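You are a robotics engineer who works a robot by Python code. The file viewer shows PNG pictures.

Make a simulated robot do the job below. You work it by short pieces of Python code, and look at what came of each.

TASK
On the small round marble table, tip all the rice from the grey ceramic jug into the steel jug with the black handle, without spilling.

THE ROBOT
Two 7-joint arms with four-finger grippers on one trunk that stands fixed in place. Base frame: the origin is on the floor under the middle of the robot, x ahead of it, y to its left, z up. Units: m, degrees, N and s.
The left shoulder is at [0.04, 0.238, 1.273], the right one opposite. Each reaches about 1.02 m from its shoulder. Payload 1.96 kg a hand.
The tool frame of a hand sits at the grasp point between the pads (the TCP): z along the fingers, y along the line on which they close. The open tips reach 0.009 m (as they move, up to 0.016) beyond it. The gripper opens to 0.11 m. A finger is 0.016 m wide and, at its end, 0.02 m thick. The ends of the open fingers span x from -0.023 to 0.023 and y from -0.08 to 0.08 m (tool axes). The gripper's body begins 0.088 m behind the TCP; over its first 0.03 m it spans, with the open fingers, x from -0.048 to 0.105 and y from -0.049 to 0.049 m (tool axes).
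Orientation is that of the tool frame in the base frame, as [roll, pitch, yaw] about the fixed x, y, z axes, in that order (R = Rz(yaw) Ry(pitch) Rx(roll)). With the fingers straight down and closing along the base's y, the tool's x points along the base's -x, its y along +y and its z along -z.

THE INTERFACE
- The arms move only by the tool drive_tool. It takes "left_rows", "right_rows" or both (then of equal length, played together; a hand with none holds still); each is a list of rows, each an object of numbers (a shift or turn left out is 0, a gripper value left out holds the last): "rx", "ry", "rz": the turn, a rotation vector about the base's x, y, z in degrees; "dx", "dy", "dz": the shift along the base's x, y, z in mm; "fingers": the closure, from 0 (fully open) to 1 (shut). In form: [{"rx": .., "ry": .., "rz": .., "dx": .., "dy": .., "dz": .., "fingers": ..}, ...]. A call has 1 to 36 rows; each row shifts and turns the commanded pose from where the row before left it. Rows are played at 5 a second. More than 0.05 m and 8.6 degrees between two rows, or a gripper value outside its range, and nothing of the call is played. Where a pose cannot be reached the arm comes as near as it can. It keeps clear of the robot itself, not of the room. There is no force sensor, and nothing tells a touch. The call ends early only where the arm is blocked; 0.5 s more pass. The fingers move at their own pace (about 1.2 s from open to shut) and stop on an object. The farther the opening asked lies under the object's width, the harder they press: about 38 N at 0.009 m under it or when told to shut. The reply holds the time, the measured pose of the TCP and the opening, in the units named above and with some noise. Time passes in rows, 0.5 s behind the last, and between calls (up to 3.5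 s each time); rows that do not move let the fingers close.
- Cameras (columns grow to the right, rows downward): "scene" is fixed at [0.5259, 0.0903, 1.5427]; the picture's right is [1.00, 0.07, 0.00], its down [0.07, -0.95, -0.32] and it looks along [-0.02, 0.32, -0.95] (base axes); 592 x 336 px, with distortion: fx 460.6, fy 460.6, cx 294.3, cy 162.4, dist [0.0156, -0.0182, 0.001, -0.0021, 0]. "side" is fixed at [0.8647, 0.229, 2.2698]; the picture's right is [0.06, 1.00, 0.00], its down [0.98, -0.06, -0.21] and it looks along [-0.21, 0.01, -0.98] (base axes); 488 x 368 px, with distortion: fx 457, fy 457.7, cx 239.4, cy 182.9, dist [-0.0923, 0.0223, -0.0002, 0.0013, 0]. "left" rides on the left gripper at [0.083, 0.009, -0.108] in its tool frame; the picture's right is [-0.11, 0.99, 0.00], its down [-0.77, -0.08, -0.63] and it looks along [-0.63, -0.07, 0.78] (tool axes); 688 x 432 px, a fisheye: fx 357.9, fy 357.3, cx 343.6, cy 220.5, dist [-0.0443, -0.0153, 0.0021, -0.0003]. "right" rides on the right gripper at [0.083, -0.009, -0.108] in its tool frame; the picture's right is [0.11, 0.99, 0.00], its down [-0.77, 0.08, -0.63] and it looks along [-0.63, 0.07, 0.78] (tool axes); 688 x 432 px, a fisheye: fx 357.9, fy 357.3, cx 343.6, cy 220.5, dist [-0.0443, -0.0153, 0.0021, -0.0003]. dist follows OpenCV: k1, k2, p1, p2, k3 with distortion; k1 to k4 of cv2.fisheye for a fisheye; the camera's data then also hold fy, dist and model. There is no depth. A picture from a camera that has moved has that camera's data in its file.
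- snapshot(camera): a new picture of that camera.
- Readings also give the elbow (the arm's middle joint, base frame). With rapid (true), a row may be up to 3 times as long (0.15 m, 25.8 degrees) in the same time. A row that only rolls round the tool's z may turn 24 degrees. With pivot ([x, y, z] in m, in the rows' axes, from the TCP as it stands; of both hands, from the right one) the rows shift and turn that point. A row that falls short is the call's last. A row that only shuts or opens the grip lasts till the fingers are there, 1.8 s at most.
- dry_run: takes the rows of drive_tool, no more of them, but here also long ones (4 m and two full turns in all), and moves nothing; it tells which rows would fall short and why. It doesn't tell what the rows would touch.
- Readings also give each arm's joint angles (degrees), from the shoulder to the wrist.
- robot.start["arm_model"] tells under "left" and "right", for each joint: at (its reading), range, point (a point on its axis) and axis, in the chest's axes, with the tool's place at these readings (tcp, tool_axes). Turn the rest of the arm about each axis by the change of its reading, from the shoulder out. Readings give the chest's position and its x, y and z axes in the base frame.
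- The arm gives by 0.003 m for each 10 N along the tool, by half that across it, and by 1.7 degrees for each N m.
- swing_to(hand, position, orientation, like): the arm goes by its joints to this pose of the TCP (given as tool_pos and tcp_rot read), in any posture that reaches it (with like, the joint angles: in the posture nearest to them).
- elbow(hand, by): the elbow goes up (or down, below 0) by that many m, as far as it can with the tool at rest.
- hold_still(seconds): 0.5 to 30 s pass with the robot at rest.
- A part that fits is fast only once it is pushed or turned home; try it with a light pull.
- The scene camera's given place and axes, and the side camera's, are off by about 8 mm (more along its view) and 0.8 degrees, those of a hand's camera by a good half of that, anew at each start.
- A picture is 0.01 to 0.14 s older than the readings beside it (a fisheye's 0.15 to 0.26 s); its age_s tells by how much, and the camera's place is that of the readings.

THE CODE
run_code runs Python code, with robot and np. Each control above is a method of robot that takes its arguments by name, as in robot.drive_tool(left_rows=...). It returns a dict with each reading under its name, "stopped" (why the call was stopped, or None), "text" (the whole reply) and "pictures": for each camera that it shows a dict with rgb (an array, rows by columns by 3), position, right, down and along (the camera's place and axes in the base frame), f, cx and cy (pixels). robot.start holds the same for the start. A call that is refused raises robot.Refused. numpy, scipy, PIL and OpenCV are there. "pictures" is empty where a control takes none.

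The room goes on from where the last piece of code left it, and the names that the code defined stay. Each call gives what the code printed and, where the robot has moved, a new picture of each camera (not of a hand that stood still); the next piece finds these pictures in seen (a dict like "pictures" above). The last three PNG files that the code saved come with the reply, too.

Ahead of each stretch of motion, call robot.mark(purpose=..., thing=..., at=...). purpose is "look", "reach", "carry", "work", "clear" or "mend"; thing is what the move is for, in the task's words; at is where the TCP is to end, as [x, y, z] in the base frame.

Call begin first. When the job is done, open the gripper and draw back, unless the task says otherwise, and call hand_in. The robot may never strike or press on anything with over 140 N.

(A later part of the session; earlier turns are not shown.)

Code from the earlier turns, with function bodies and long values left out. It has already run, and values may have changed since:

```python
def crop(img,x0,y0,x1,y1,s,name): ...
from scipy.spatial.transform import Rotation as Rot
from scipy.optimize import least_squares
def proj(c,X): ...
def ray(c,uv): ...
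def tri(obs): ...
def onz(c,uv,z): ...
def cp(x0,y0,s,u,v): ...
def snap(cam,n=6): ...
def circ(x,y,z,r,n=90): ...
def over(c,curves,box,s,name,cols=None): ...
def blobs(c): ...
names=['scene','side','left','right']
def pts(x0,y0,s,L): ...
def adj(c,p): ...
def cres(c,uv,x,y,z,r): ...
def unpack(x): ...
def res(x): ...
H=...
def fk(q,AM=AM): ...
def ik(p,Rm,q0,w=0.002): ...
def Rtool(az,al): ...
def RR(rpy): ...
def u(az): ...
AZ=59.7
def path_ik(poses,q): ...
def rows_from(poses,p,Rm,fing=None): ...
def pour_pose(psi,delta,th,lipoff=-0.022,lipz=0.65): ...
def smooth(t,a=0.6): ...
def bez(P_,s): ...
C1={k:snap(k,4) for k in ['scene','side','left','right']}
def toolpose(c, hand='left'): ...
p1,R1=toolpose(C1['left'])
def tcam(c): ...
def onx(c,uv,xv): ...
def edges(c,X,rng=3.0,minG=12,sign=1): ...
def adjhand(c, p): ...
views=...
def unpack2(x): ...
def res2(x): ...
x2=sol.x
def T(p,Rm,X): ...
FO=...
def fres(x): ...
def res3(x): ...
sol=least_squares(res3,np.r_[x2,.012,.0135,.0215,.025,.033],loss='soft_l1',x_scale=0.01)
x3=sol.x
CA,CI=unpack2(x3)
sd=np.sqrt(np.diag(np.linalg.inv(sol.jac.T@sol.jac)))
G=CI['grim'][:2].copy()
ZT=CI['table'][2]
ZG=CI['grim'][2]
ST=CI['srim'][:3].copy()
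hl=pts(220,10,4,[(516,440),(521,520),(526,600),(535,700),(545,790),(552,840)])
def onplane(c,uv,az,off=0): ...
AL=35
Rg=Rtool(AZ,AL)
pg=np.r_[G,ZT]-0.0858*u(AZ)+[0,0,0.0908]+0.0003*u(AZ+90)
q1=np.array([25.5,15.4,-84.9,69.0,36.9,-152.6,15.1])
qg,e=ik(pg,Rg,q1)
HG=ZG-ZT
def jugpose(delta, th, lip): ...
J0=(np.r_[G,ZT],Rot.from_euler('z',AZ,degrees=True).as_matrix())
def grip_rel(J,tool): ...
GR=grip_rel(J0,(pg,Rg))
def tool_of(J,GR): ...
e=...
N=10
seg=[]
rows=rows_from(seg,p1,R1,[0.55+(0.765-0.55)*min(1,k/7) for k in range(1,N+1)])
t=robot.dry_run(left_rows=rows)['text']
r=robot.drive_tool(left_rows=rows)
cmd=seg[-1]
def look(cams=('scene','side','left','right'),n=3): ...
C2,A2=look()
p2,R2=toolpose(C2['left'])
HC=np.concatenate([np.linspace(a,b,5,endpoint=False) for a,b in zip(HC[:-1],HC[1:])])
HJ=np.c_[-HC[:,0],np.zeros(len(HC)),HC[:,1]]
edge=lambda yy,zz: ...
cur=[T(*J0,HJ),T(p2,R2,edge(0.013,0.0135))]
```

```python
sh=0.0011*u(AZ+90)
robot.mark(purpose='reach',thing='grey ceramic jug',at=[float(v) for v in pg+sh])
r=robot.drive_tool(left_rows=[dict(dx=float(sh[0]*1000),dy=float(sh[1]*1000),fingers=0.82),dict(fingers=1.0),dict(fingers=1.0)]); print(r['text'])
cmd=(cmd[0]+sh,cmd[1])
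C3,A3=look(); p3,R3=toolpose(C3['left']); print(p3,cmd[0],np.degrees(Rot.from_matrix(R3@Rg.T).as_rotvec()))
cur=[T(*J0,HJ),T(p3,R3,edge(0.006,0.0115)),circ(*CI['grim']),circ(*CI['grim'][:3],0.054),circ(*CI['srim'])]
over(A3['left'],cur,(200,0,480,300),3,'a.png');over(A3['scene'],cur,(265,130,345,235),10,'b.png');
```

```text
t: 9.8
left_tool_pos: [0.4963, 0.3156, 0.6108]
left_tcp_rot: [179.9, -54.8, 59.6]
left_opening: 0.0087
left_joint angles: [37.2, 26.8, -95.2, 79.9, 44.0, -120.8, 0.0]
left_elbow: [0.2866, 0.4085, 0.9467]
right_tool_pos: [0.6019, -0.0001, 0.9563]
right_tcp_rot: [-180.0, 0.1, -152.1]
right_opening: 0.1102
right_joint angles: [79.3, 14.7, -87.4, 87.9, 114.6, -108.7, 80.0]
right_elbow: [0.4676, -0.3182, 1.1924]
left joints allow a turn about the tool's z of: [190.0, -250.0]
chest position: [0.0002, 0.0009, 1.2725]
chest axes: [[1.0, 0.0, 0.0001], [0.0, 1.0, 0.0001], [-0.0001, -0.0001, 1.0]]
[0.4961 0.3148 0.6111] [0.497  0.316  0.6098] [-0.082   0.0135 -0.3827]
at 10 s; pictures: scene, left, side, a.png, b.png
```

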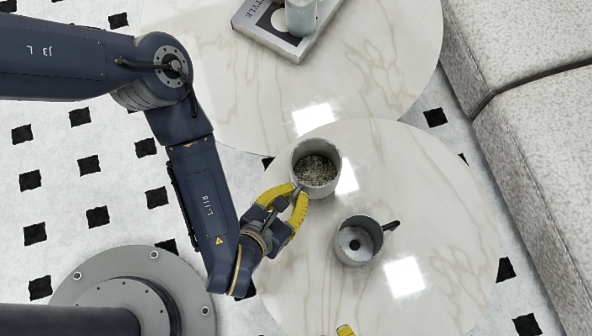

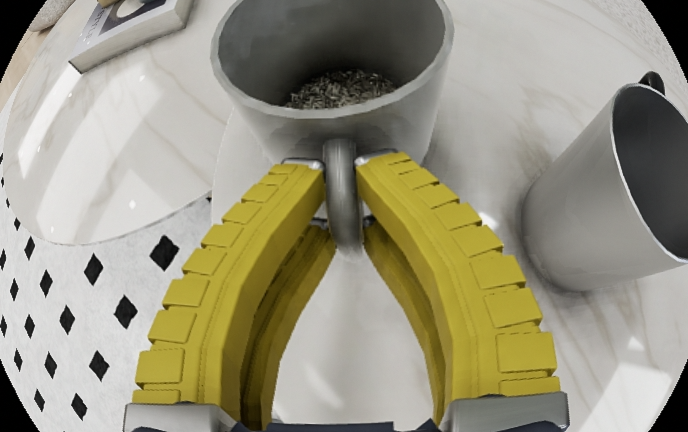

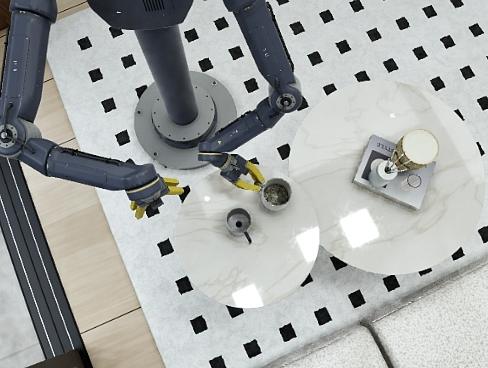

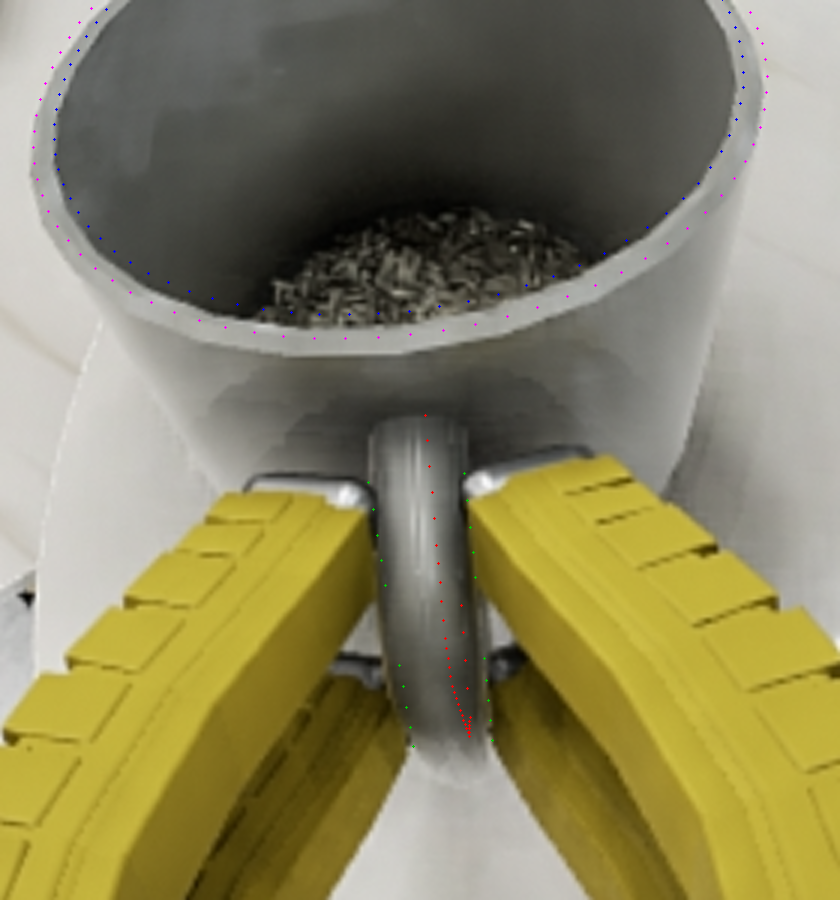

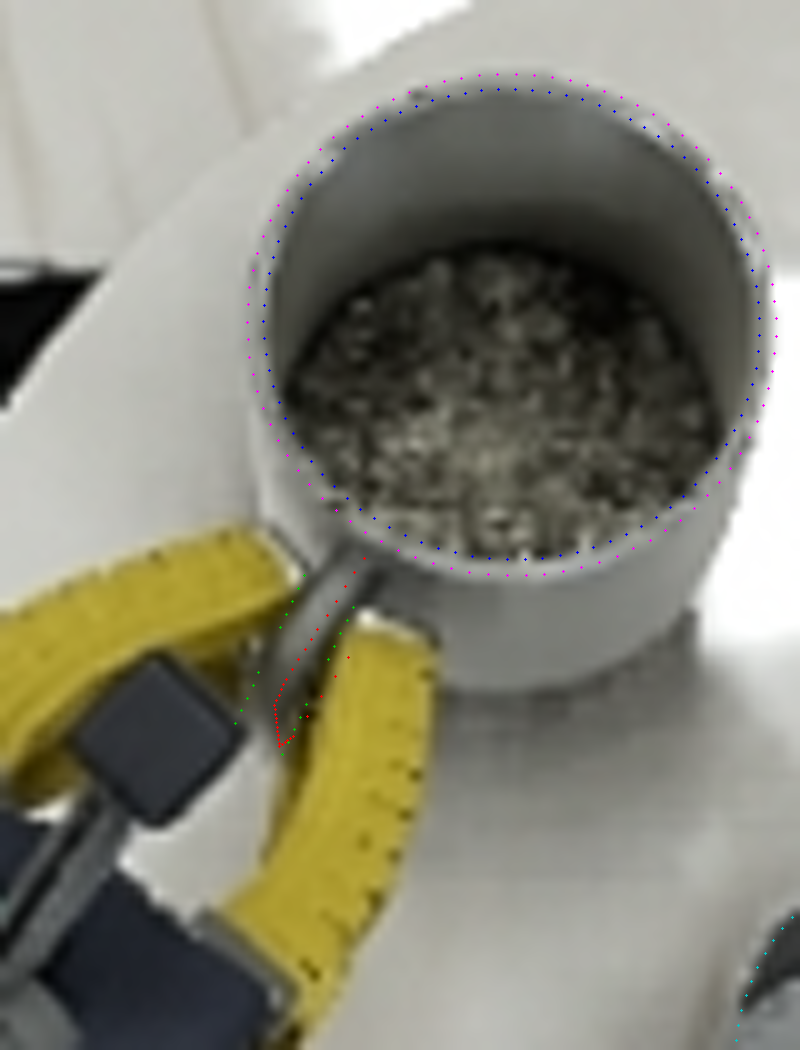

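```python
pr0=np.array(r['right_tool_pos']); Rr0=RR(r['right_tcp_rot'])
pr1=np.array([0.41,-0.035,0.80])
Rr1=Rot.from_rotvec(u(47-90)*np.radians(33)).as_matrix()@Rtool(227,90); print(Rr1[:,2],Rr1[:,0])
N=13; segL=[];segR=[]
for k in range(1,N+1):
    s=smooth(k/N,0.9)
    segL.append((cmd[0]+[0,0,0.04*s],cmd[1]))
    segR.append((bez([pr0,[0.49,-0.06,0.90],pr1],s),Rot.from_rotvec(Rot.from_matrix(Rr1@Rr0.T).as_rotvec()*s).as_matrix()@Rr0))
rl=rows_from(segL,*cmd); rr=rows_from(segR,pr0,Rr0)
t=robot.dry_run(left_rows=rl,right_rows=rr)['text']; print(t); assert 'every row is in reach' in t
assert Rr1[0,2]>0.2
robot.mark(purpose='carry',thing='grey ceramic jug',at=[float(v) for v in segL[-1][0]])
r=robot.drive_tool(left_rows=rl,right_rows=rr); print(r['text']); cmd=segL[-1]
C4,A4=look(); p4,R4=toolpose(C4['left']); print(p4,cmd[0],np.degrees(Rot.from_matrix(R4@Rg.T).as_rotvec()))
GR=grip_rel(J0,(p3,R3))
def jug_of(tool,GR):
    Rj=tool[1]@GR[1].T; return tool[0]-Rj@GR[0],Rj
def jcurves(J): return [T(*J,circ(0,0,HG,0.0506)),T(*J,circ(0,0,HG,0.054)),T(*J,HJ),T(*J,circ(0,0,0.02,0.054))]
cur=jcurves(jug_of((p4,R4),GR))+[circ(*CI['srim'])]
over(A4['left'],cur,(200,0,480,300),3,'a.png');over(A4['scene'],cur,(265,110,400,280),6,'b.png');over(A4['right'],cur,(200,60,480,300),4,'c.png');
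```

```text
[ 0.3714  0.3983 -0.8387] [-0.572  -0.6134 -0.5446]
every row is in reach
t: 12.8
left_tool_pos: [0.4977, 0.3156, 0.6512]
left_tcp_rot: [179.9, -54.7, 59.7]
left_opening: 0.0097
left_joint angles: [37.2, 29.7, -91.2, 87.6, 47.5, -128.6, 1.0]
left_elbow: [0.2848, 0.4297, 0.9517]
right_tool_pos: [0.4101, -0.0351, 0.8003]
right_tcp_rot: [-179.6, 32.9, -132.7]
right_opening: 0.1102
right_joint angles: [43.8, 35.6, -88.2, 127.5, 44.7, -81.8, 70.5]
right_elbow: [0.3042, -0.4684, 1.0004]
left joints allow a turn about the tool's z of: [190.0, -250.0]
right joints allow a turn about the tool's z of: [160.0, -300.0]
chest position: [0.0005, 0.0012, 1.2725]
chest axes: [[1.0, 0.0, -0.0002], [0.0, 1.0, -0.0001], [0.0002, 0.0001, 1.0]]
[0.4967 0.3154 0.6503] [0.497  0.316  0.6498] [-0.2174  0.055  -0.2079]
at 13 s; pictures: scene, right, left, side, a.png, b.png, c.png
```

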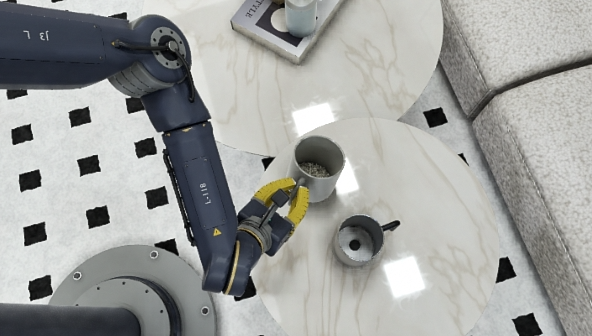

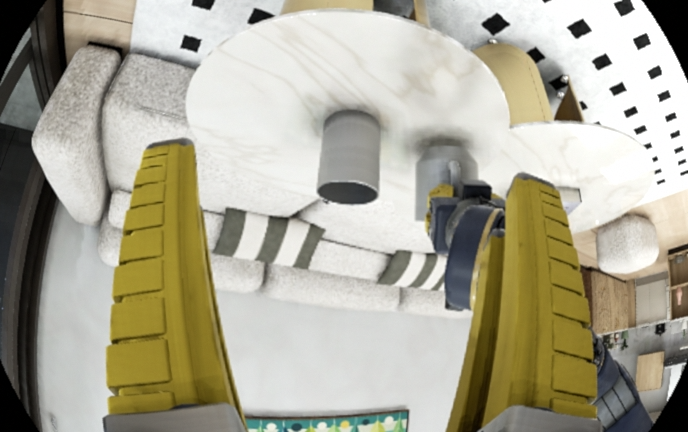

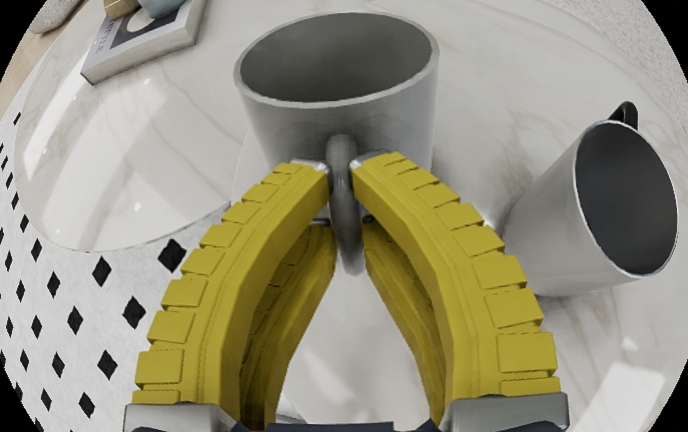

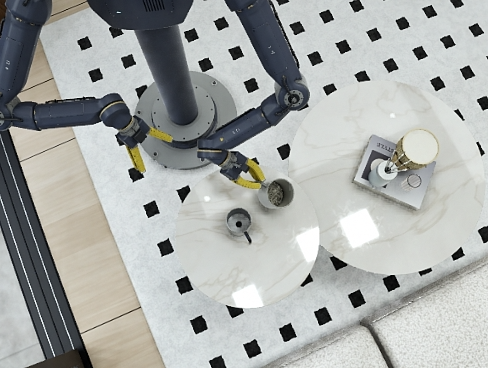

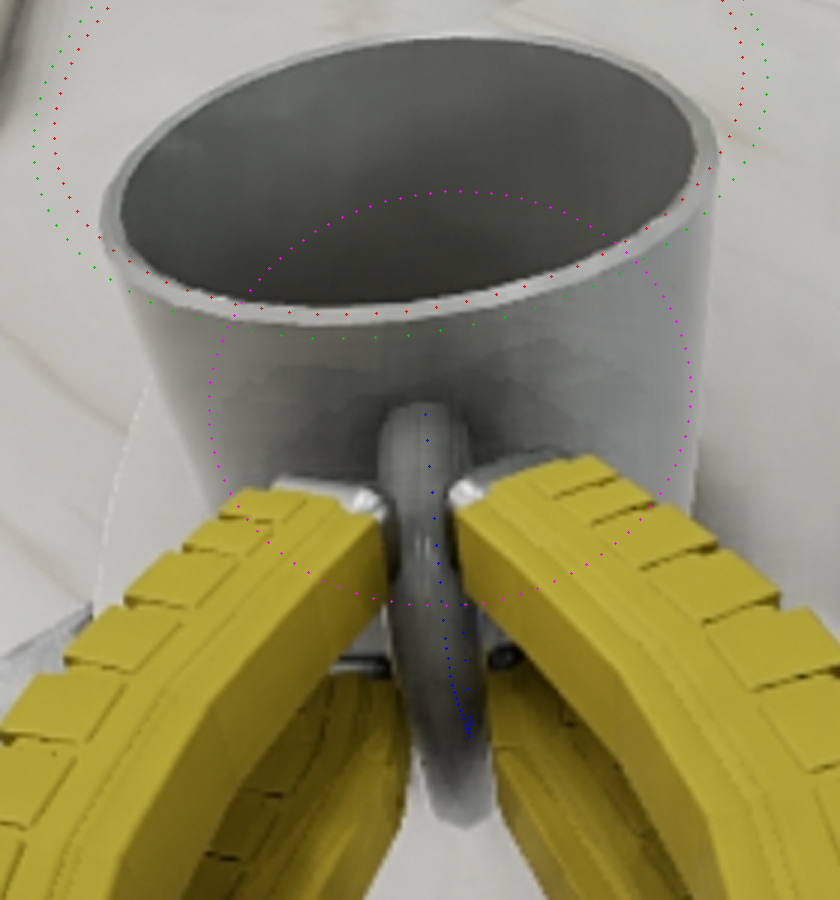

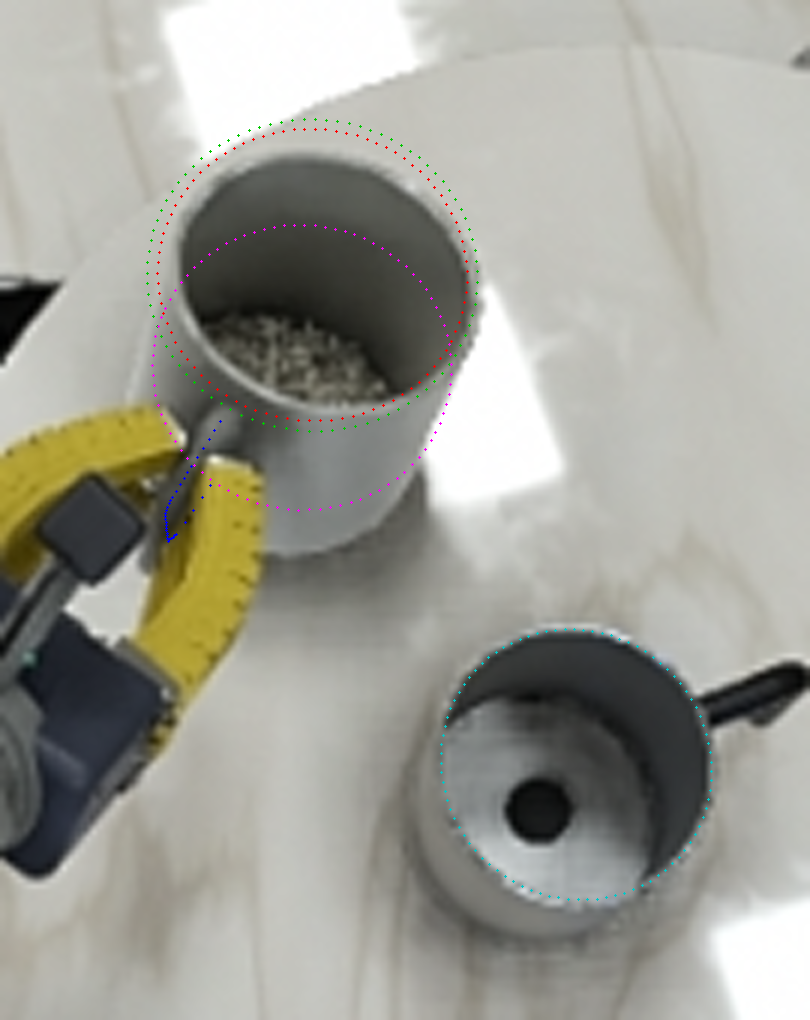

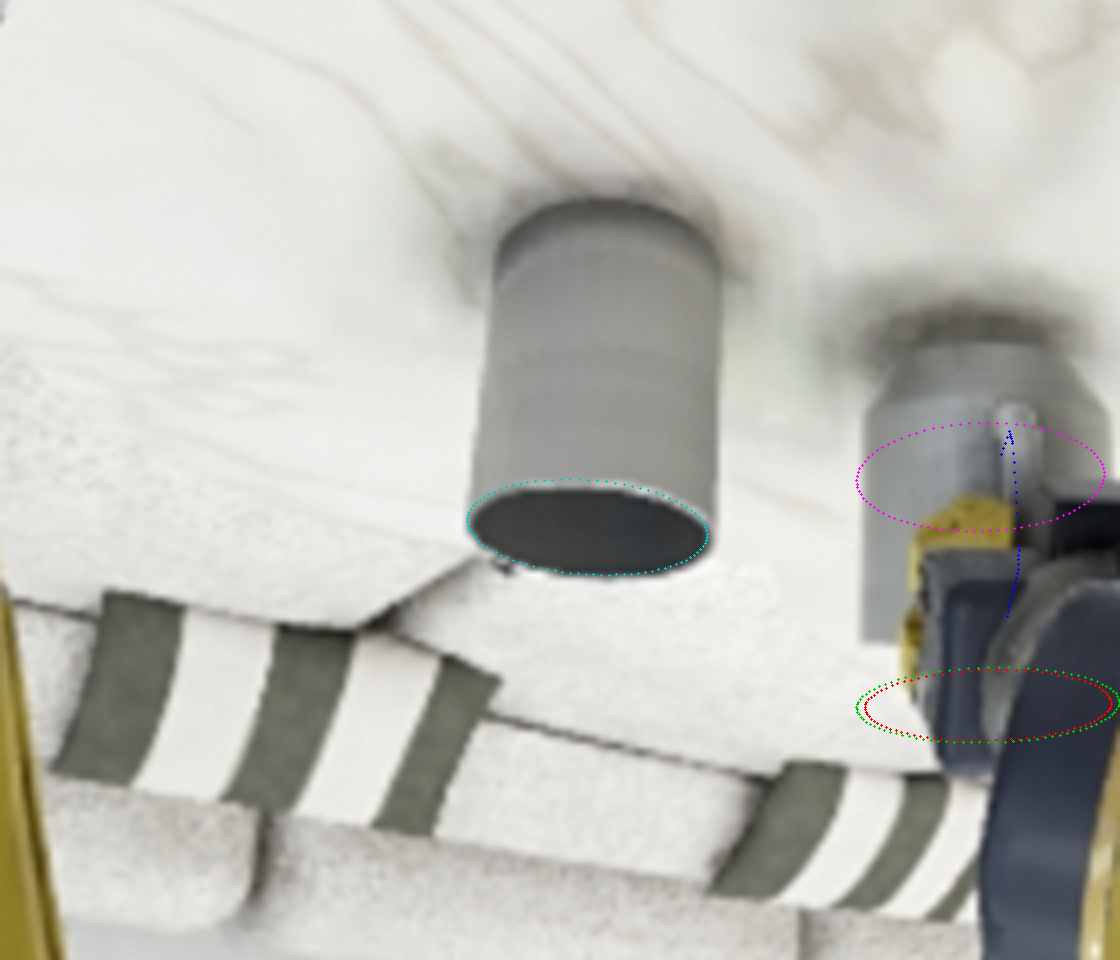

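```python
def cres3(c,uv,J,h,rad):
    # pixel distance of points from the projected circle of the jug
    cur=proj(c,T(*J,circ(0,0,h,rad,360)))
    d=np.linalg.norm(uv[:,None]-cur[None],axis=2); i=d.argmin(1)
    t=cur[(i+1)%360]-cur[i-1]; t/=np.linalg.norm(t,axis=1,keepdims=True); e=uv-cur[i]
    return e[:,0]*t[:,1]-e[:,1]*t[:,0]
def jmod(J,v):
    piv=np.array([-0.075,0,0.085]); R_=J[1]@Rot.from_rotvec(v[3:6]).as_matrix()
    return J[0]+J[1]@(piv+v[:3])-R_@piv,R_
def fitjug(A,J,cams,init=None,its=3,rng=2.5):
    v=np.zeros(6); ob=init
    for it in range(its):
        if ob is None or it>0: ob={k:edges(A[k],T(*jmod(J,v),circ(0,0,HG,0.0506,60 if k=='left' else 30)),rng,8) for k in cams}
        f=lambda v:np.concatenate([cres3(A[k],uv,jmod(J,v),HG,0.0506)/0.5 for k,uv in ob.items() if len(uv)]+[[v[1]/0.001,v[0]/.02,v[2]/.02]])
        s=least_squares(f,v,loss='soft_l1',x_scale=[.01]*3+[.1]*3,diff_step=None); v=s.x
    return jmod(J,v),v,{k:(len(uv),round(float(cres3(A[k],uv,jmod(J,v),HG,0.0506).std()),2)) for k,uv in ob.items() if len(uv)}
Jn=jug_of((p4,R4),GR)
init={'left':pts(200,0,3,[(120,205),(160,140),(270,75),(400,40),(520,42),(640,80),(697,145),(660,210),(540,270),(400,300),(270,303),(170,272)]),'scene':pts(265,110,6,[(180,250),(210,185),(300,154),(400,185),(460,260),(465,340),(410,395),(320,403),(230,365)])}
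J4,v,q=fitjug(A4,Jn,['left','scene','side'],init); print(v[:3],np.degrees(v[3:]),q)
print('axis',J4[1][:,2],'tilt',np.degrees(np.arccos(J4[1][2,2])))
for rb in [.030,.035,.04]: print(rb,T(*J4,circ(0,0,0,rb))[:,2].min()-ZT)
print(T(*J4,circ(0,0,0.025,.054))[:,2].min()-ZT)
Ht=(T(*J4,HJ)-p4)@R4; print(Ht[::2][:,[0,2]].T)
def jcurves(J): return [T(*J,circ(0,0,HG,0.0506)),T(*J,circ(0,0,HG,0.054)),T(*J,HJ),T(*J,circ(0,0,0.025,0.054)),T(*J,circ(0,0,0,0.033))]
over(A4['left'],jcurves(J4),(200,0,480,300),3,'a.png');over(A4['right'],jcurves(J4),(390,115,510,235),8,'b.png');over(A4['right'],[],(390,115,510,235),8,'c.png');
```

```text
[ 0.0037 -0.     -0.0087] [ 0.191  19.1738  1.0899] {'left': (60, 0.26), 'scene': (27, 0.56), 'side': (30, 0.32)}
axis [0.1656 0.2863 0.9437] tilt 19.31245087162137
0.03 0.0005068333674826953
0.035 -0.0011464995046315263
0.04 -0.002799832376745748
0.016164063222451897
[[ 0.0174  0.014   0.0106  0.0075  0.0049  0.0023 -0.0011 -0.0044 -0.0101 -0.0181 -0.0262 -0.0338 -0.0414 -0.0464 -0.0488 -0.0511 -0.0487 -0.0463]
 [ 0.038   0.0319  0.0258  0.0207  0.0166  0.0125  0.0117  0.0108  0.0116  0.0141  0.0166  0.019   0.0214  0.0239  0.0267  0.0294  0.04    0.0505]]
at 13 s; pictures: a.png, b.png, c.png
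```

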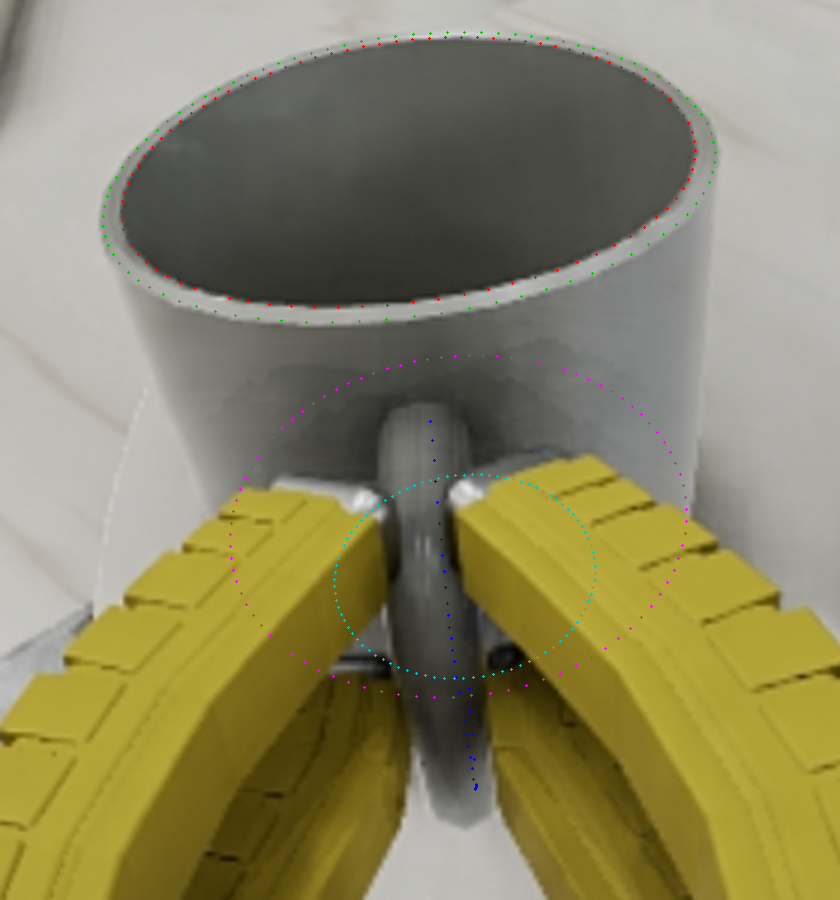

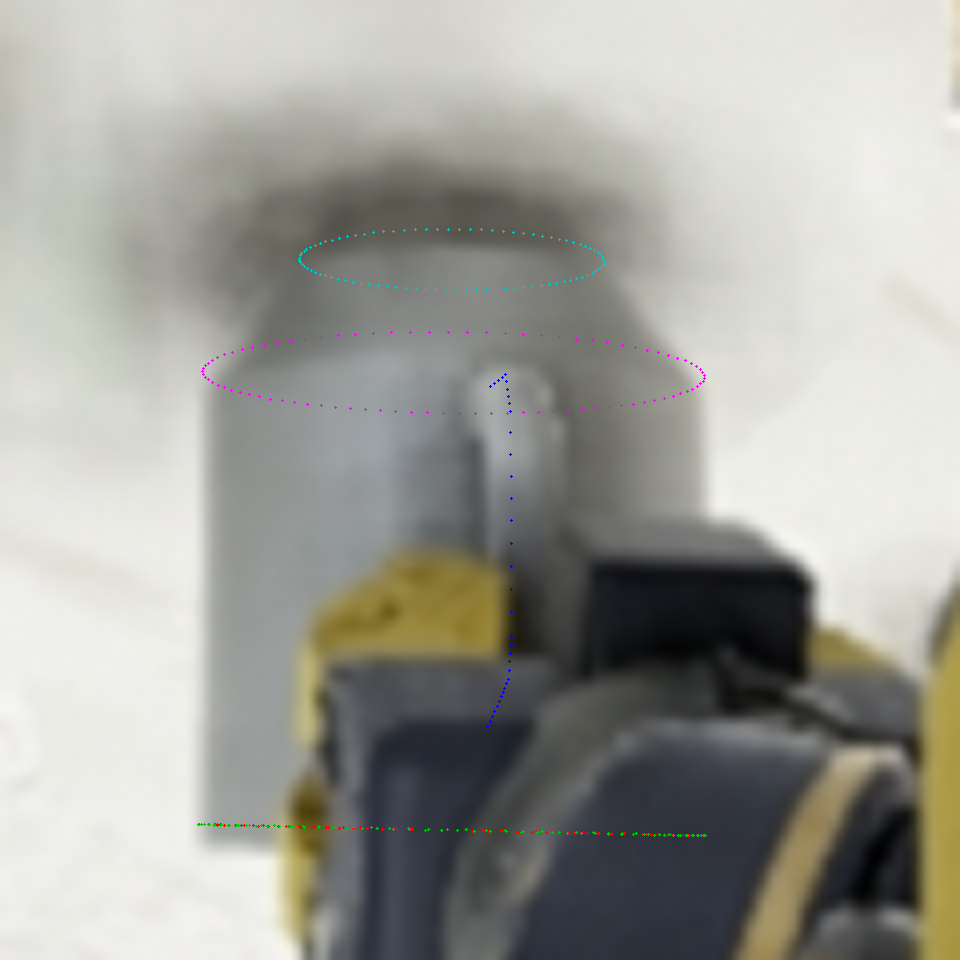

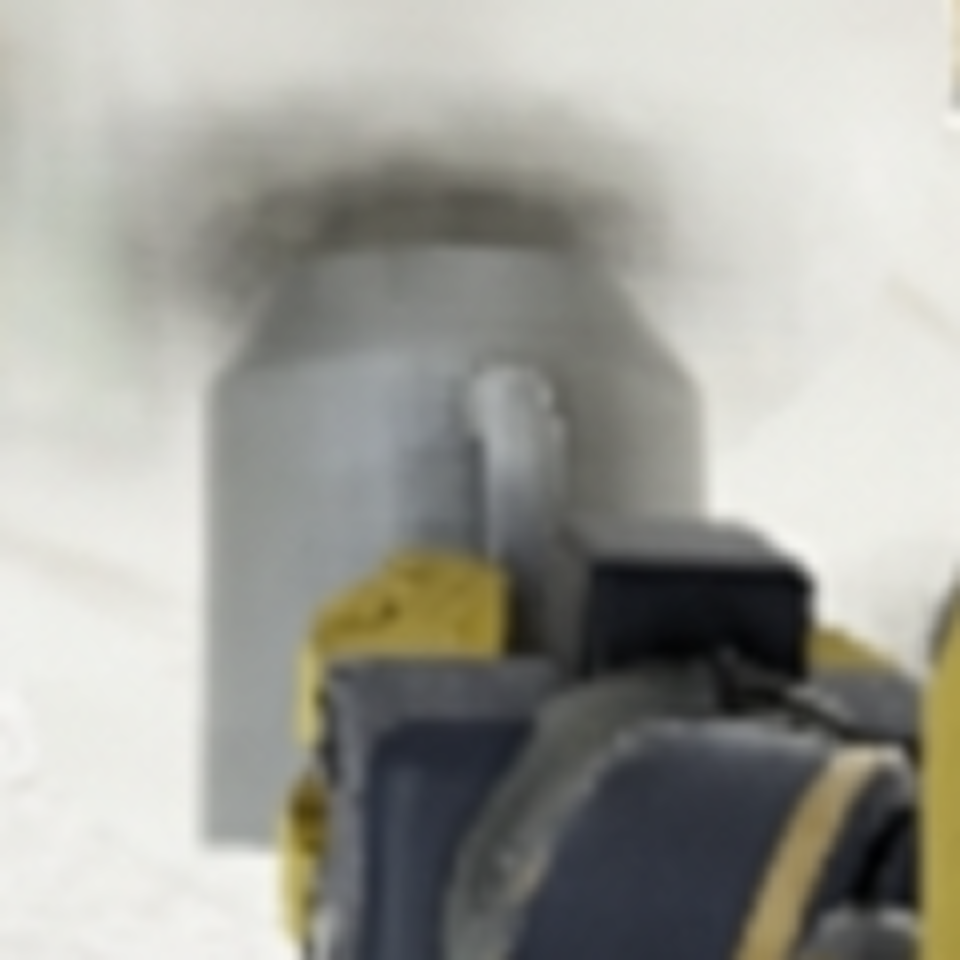

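```python
ax_=np.cross(J4[1][:,2],[0,0,1.]); ang=np.arcsin(np.linalg.norm(ax_)); ax_/=np.linalg.norm(ax_)
foot=T(*J4,circ(0,0,0,0.032,360)); piv=foot[foot[:,2].argmin()]; print(piv,np.degrees(ang))
N=11; seg=[]
for k in range(1,N+1):
    s=smooth(k/N,0.9); Q=Rot.from_rotvec(ax_*ang*s).as_matrix()
    seg.append((piv+Q@(cmd[0]-piv)-[0,0,0.0003*s],Q@cmd[1]))
print('jug ends at',piv+Q@(J4[0]-piv),'was',G,'tcp',seg[-1][0],seg[-1][1][:,2])
rl=rows_from(seg,*cmd)+[{'dx':0.0},{'fingers':0.0}]
t=robot.dry_run(left_rows=rl)['text']; print(t); assert 'every row is in reach' in t
robot.mark(purpose='mend',thing='grey ceramic jug',at=[float(v) for v in seg[-1][0]])
r=robot.drive_tool(left_rows=rl); print(r['text']); cmd=seg[-1]
C5,A5=look(); p5,R5=toolpose(C5['left']); print(p5,cmd[0],np.degrees(Rot.from_matrix(R5@cmd[1].T).as_rotvec()))
Jn=(piv+Q@(J4[0]-piv),Q@J4[1])
J5,v,q=fitjug(A5,Jn,['left','scene','side'],None,4,4.0); print(v[:3],np.degrees(v[3:]),q,J5[0],J5[1][:,2])
over(A5['left'],jcurves(J5),(80,0,620,432),2,'a.png');over(A5['scene'],jcurves(J5),(230,110,400,290),5,'b.png');
```

```text
[0.5414 0.3921 0.5188] 19.31245087162133
jug ends at [0.5254 0.3644 0.5188] was [0.5415 0.3894] tcp [0.4778 0.2828 0.613 ] [ 0.4852  0.8315 -0.2704]
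every row is in reach
t: 17.0
left_tool_pos: [0.4778, 0.2836, 0.6125]
left_tcp_rot: [-179.9, -74.2, 59.4]
left_opening: 0.1101
left_joint angles: [30.1, 16.6, -93.1, 66.2, 39.5, -141.1, 12.9]
left_elbow: [0.2583, 0.3298, 0.8976]
right_tool_pos: [0.41, -0.0352, 0.8004]
right_tcp_rot: [-179.7, 32.7, -132.7]
right_opening: 0.1102
right_joint angles: [43.9, 35.6, -88.2, 127.5, 44.8, -81.8, 70.5]
right_elbow: [0.3033, -0.4708, 1.0019]
left joints allow a turn about the tool's z of: [210.0, -210.0]
chest position: [0.0003, 0.001, 1.2725]
chest axes: [[1.0, 0.0, 0.0], [0.0, 1.0, 0.0], [0.0, 0.0, 1.0]]
[0.4763 0.2842 0.6123] [0.4778 0.2828 0.613 ] [-0.0832 -0.0111 -0.1962]
[ 0.0006  0.     -0.0016] [-0.1541  0.7501  1.2358] {'left': (60, 0.48), 'scene': (30, 1.15), 'side': (30, 0.87)} [0.5239 0.3646 0.5163] [0.0039 0.0128 0.9999]
at 17 s; pictures: scene, left, side, a.png, b.png
```

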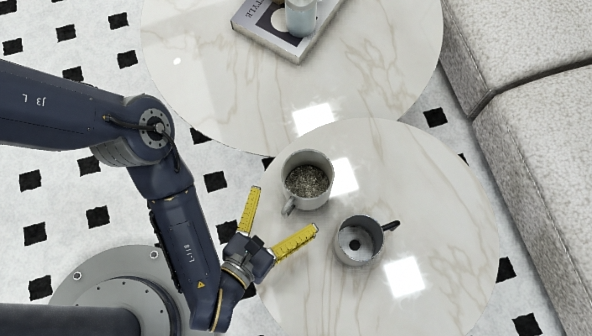

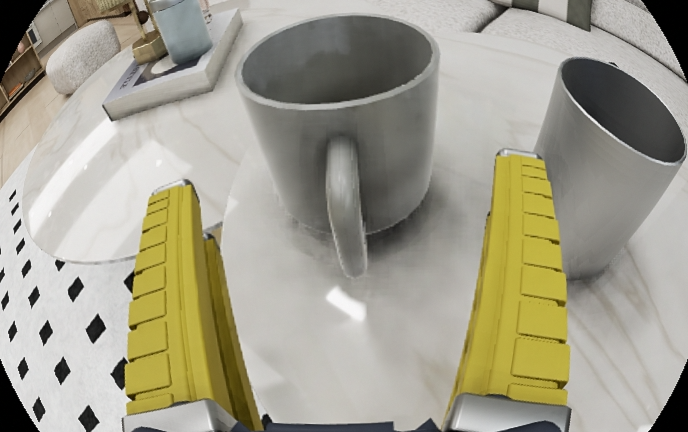

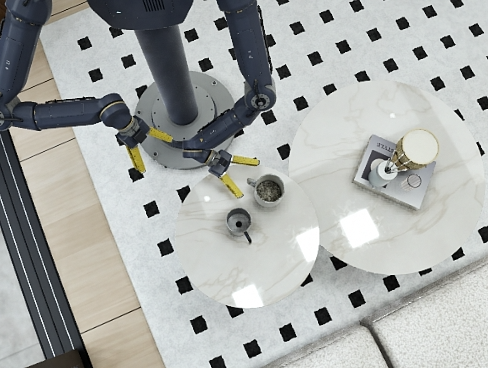

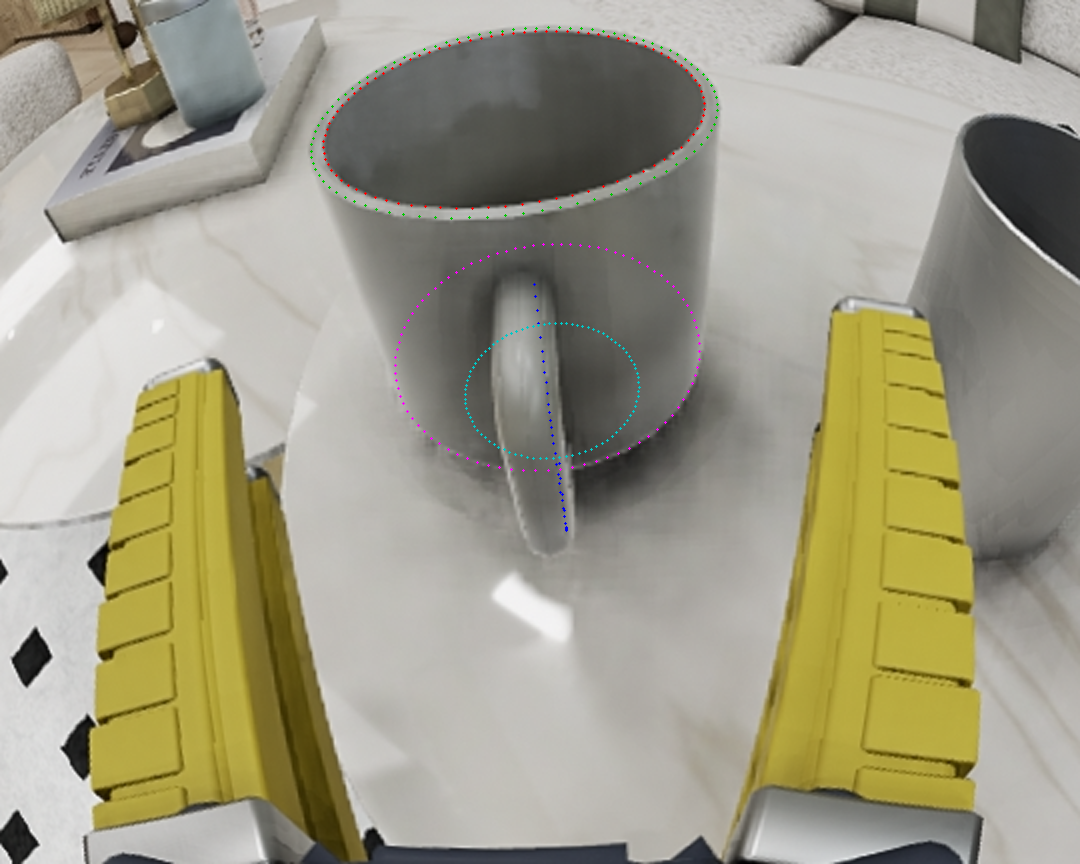

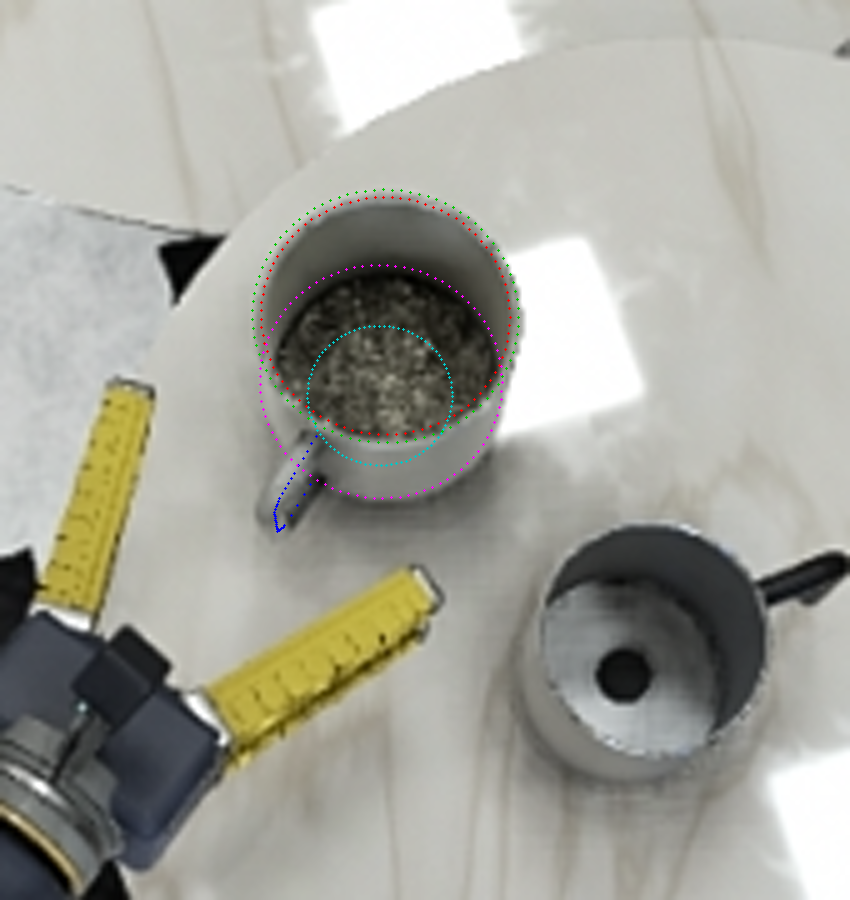

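```python
def totool(c,p,Rm):
    c=dict(c); c['position']=Rm.T@(c['position']-p)
    for k in ['right','down','along']: c[k]=Rm.T@c[k]
    return c
tl=totool(A5['left'],p5,R5); ts=totool(A5['scene'],p5,R5); tsd=totool(A5['side'],p5,R5)
print('scene',onx(ts,pts(230,110,5,[(155,392),(130,500),(100,612),(412,567),(310,630),(210,695),(108,380),(443,597),(95,622),(198,693)]),0.021))
print('left R',onx(tl,pts(80,0,2,[(833,312),(832,500),(822,770),(790,785)]),0.021))
print('left L',onx(tl,pts(80,0,2,[(222,372),(232,560),(252,790)]),0.021))
# upright jug fit
def fit_upright(A,g0,cams):
    g=np.array(g0,float)
    for it in range(3):
        ob={k:edges(A[k],circ(*g,ZG,0.0506,60 if k=='left' else 30),2.5,8) for k in cams}
        g=least_squares(lambda g:np.concatenate([cres(A[k],uv,*g,ZG,0.0506) for k,uv in ob.items()]),g,loss='soft_l1',x_scale=.01).x
    return g,{k:round(float(cres(A[k],uv,*g,ZG,0.0506).std()),2) for k,uv in ob.items()}
for cams in (['left'],['scene'],['side'],['left','scene','side']): print(cams,fit_upright(A5,J5[0][:2],cams))
G5=fit_upright(A5,J5[0][:2],['left','scene','side'])[0]
for uv,rr in zip(pts(80,0,2,[(518,290),(525,370),(538,470),(546,535)]),[.056,.082,.086,.086]):
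    d=ray(A5['left'],uv)[0]; o=A5['left']['position']; t=(-rr-(o-np.r_[G5,0])@u(AZ))/(d@u(AZ)); X=o+d*t
    print('near',rr,'lat',(X-np.r_[G5,0])@u(AZ+90),'h',X[2]-ZT)
over(A5['scene'],[],(205,175,335,335),6,'a.png');over(A5['side'],[],(175,130,295,220),8,'b.png');over(A5['right'],[],(300,60,600,330),3,'c.png');
```

```text
scene [[ 0.021  -0.0601  0.0117]
 [ 0.021  -0.0399 -0.0334]
 [ 0.021  -0.0214 -0.0785]
 [ 0.021   0.0658  0.0105]
 [ 0.021   0.0478 -0.0361]
 [ 0.021   0.0317 -0.0808]
 [ 0.021  -0.0784  0.0045]
 [ 0.021   0.0826  0.0072]
 [ 0.021  -0.0205 -0.083 ]
 [ 0.021   0.0276 -0.0828]]
left R [[ 0.021   0.0612  0.0094]
 [ 0.021   0.0437 -0.0401]
 [ 0.021   0.0323 -0.0784]
 [ 0.021   0.0286 -0.0794]]
left L [[ 0.021  -0.0608  0.0077]
 [ 0.021  -0.0403 -0.0433]
 [ 0.021  -0.0282 -0.0783]]
['left'] (array([0.523 , 0.3639]), {'left': 0.91})
['scene'] (array([0.5263, 0.3636]), {'scene': 0.85})
['side'] (array([0.526 , 0.3641]), {'side': 0.36})
['left', 'scene', 'side'] (array([0.5236, 0.3637]), {'left': 0.96, 'scene': 1.04, 'side': 0.63})
near 0.056 lat 0.0013758408540791437 h 0.10147296705279651
near 0.082 lat 0.00011968544979939652 h 0.1050834520766627
near 0.086 lat 0.0006299414293369598 h 0.07598914027916415
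near 0.086 lat 0.0015963212339538293 h 0.0446134406996076
at 17 s; pictures: a.png, b.png, c.png
```

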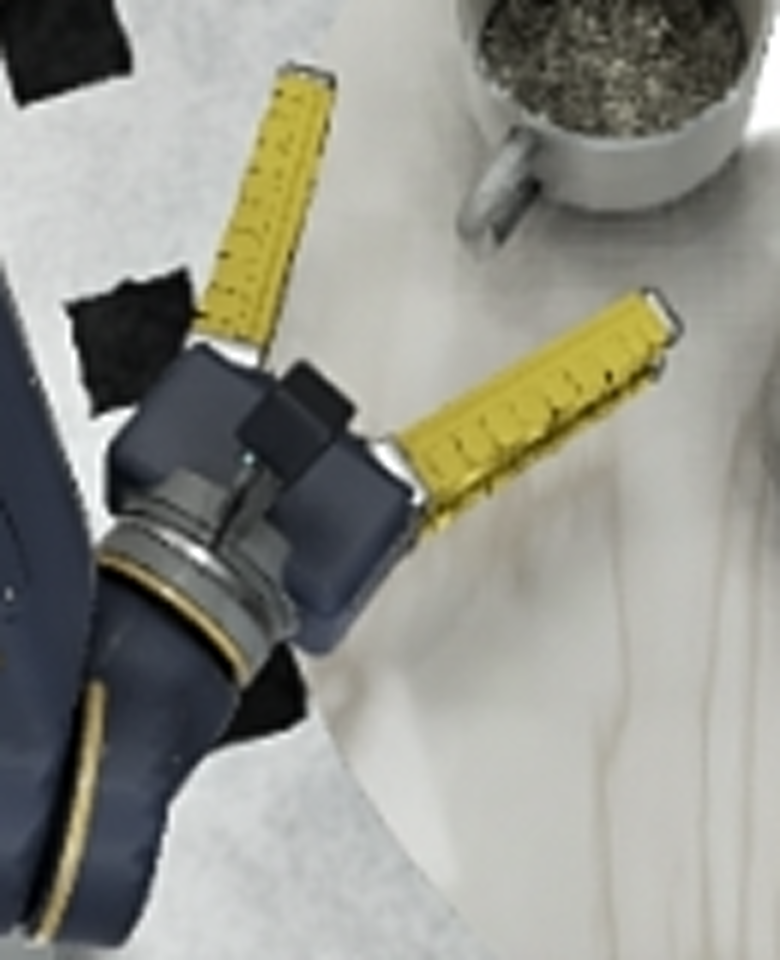

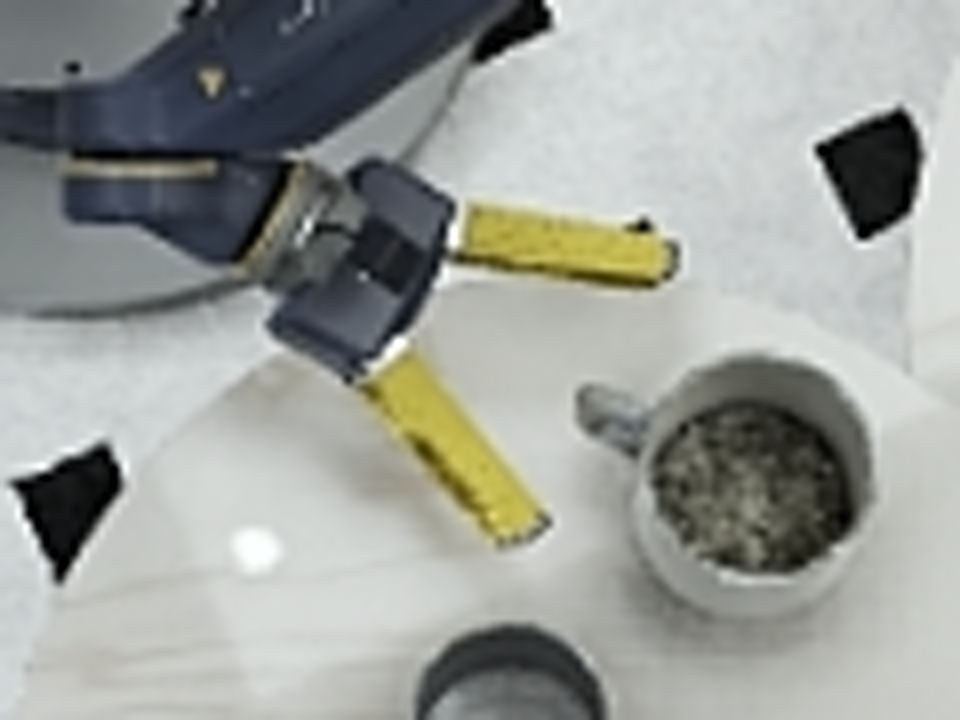

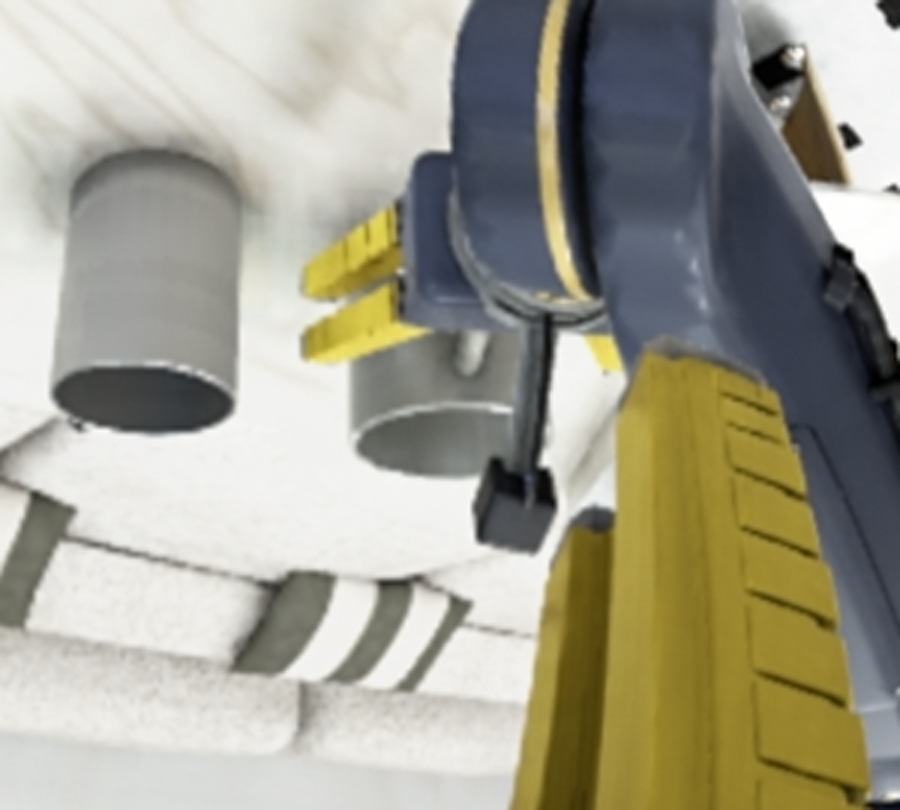

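```python
Gc=cmd[0][:2]+(np.array([0.523,0.3639])-p5[:2]); print(Gc)
AL=8; Rb=Rtool(AZ,AL); pb=np.r_[Gc,ZT+0.061]-0.0115*Rb[:,2]
N=10; seg=[]
for k in range(1,N+1):
    s=smooth(k/N,0.9)
    seg.append((bez([cmd[0],pb-0.04*Rb[:,2],pb],s),Rot.from_rotvec(Rot.from_matrix(Rb@cmd[1].T).as_rotvec()*s).as_matrix()@cmd[1]))
rl=rows_from(seg,*cmd)+[dict(dx=0.0,fingers=f) for f in (0.0,0.06,0.10,0.14,0.18,0.22,0.22)]
t=robot.dry_run(left_rows=rl)['text']; print(t); assert 'every row is in reach' in t
robot.mark(purpose='mend',thing='grey ceramic jug',at=[float(v) for v in pb])
r=robot.drive_tool(left_rows=rl); print(r['text']); cmd=seg[-1]
C6,A6=look(); p6,R6=toolpose(C6['left']); print(p6,cmd[0],np.degrees(Rot.from_matrix(R6@cmd[1].T).as_rotvec()))
for cams in (['left'],['scene'],['side']): print(cams,fit_upright(A6,[0.5245,0.3635],cams))
Jn=(np.r_[0.5245,0.3635,ZT],J0[1])
over(A6['left'],jcurves(Jn),(0,0,688,432),2,'a.png');over(A6['scene'],jcurves(Jn),(230,130,370,270),7,'b.png');over(A6['side'],[],(215,150,305,220),11,'c.png');
```

```text
[0.5245 0.3626]
every row is in reach
t: 21.6
left_tool_pos: [0.5187, 0.3521, 0.582]
left_tcp_rot: [179.2, -81.7, 60.6]
left_opening: 0.1061
left_joint angles: [33.1, 11.8, -103.1, 42.2, 31.9, -120.4, 8.1]
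left_elbow: [0.2729, 0.3004, 0.9008]
right_tool_pos: [0.41, -0.0352, 0.8004]
right_tcp_rot: [-179.7, 32.7, -132.7]
right_opening: 0.1102
right_joint angles: [43.9, 35.6, -88.2, 127.5, 44.8, -81.8, 70.5]
right_elbow: [0.3024, -0.4696, 1.0005]
left joints allow a turn about the tool's z of: [190.0, -190.0]
chest position: [0.0003, 0.0011, 1.2725]
chest axes: [[1.0, 0.0, 0.0], [0.0, 1.0, -0.0001], [0.0, 0.0001, 1.0]]
[0.5197 0.3517 0.5823] [0.5188 0.3527 0.5816] [-0.2855 -0.002  -0.0969]
['left'] (array([0.5268, 0.3645]), {'left': 0.71})
['scene'] (array([0.5275, 0.3631]), {'scene': 0.66})
['side'] (array([0.5271, 0.3649]), {'side': 0.58})
at 22 s; pictures: scene, left, side, a.png, b.png, c.png
```

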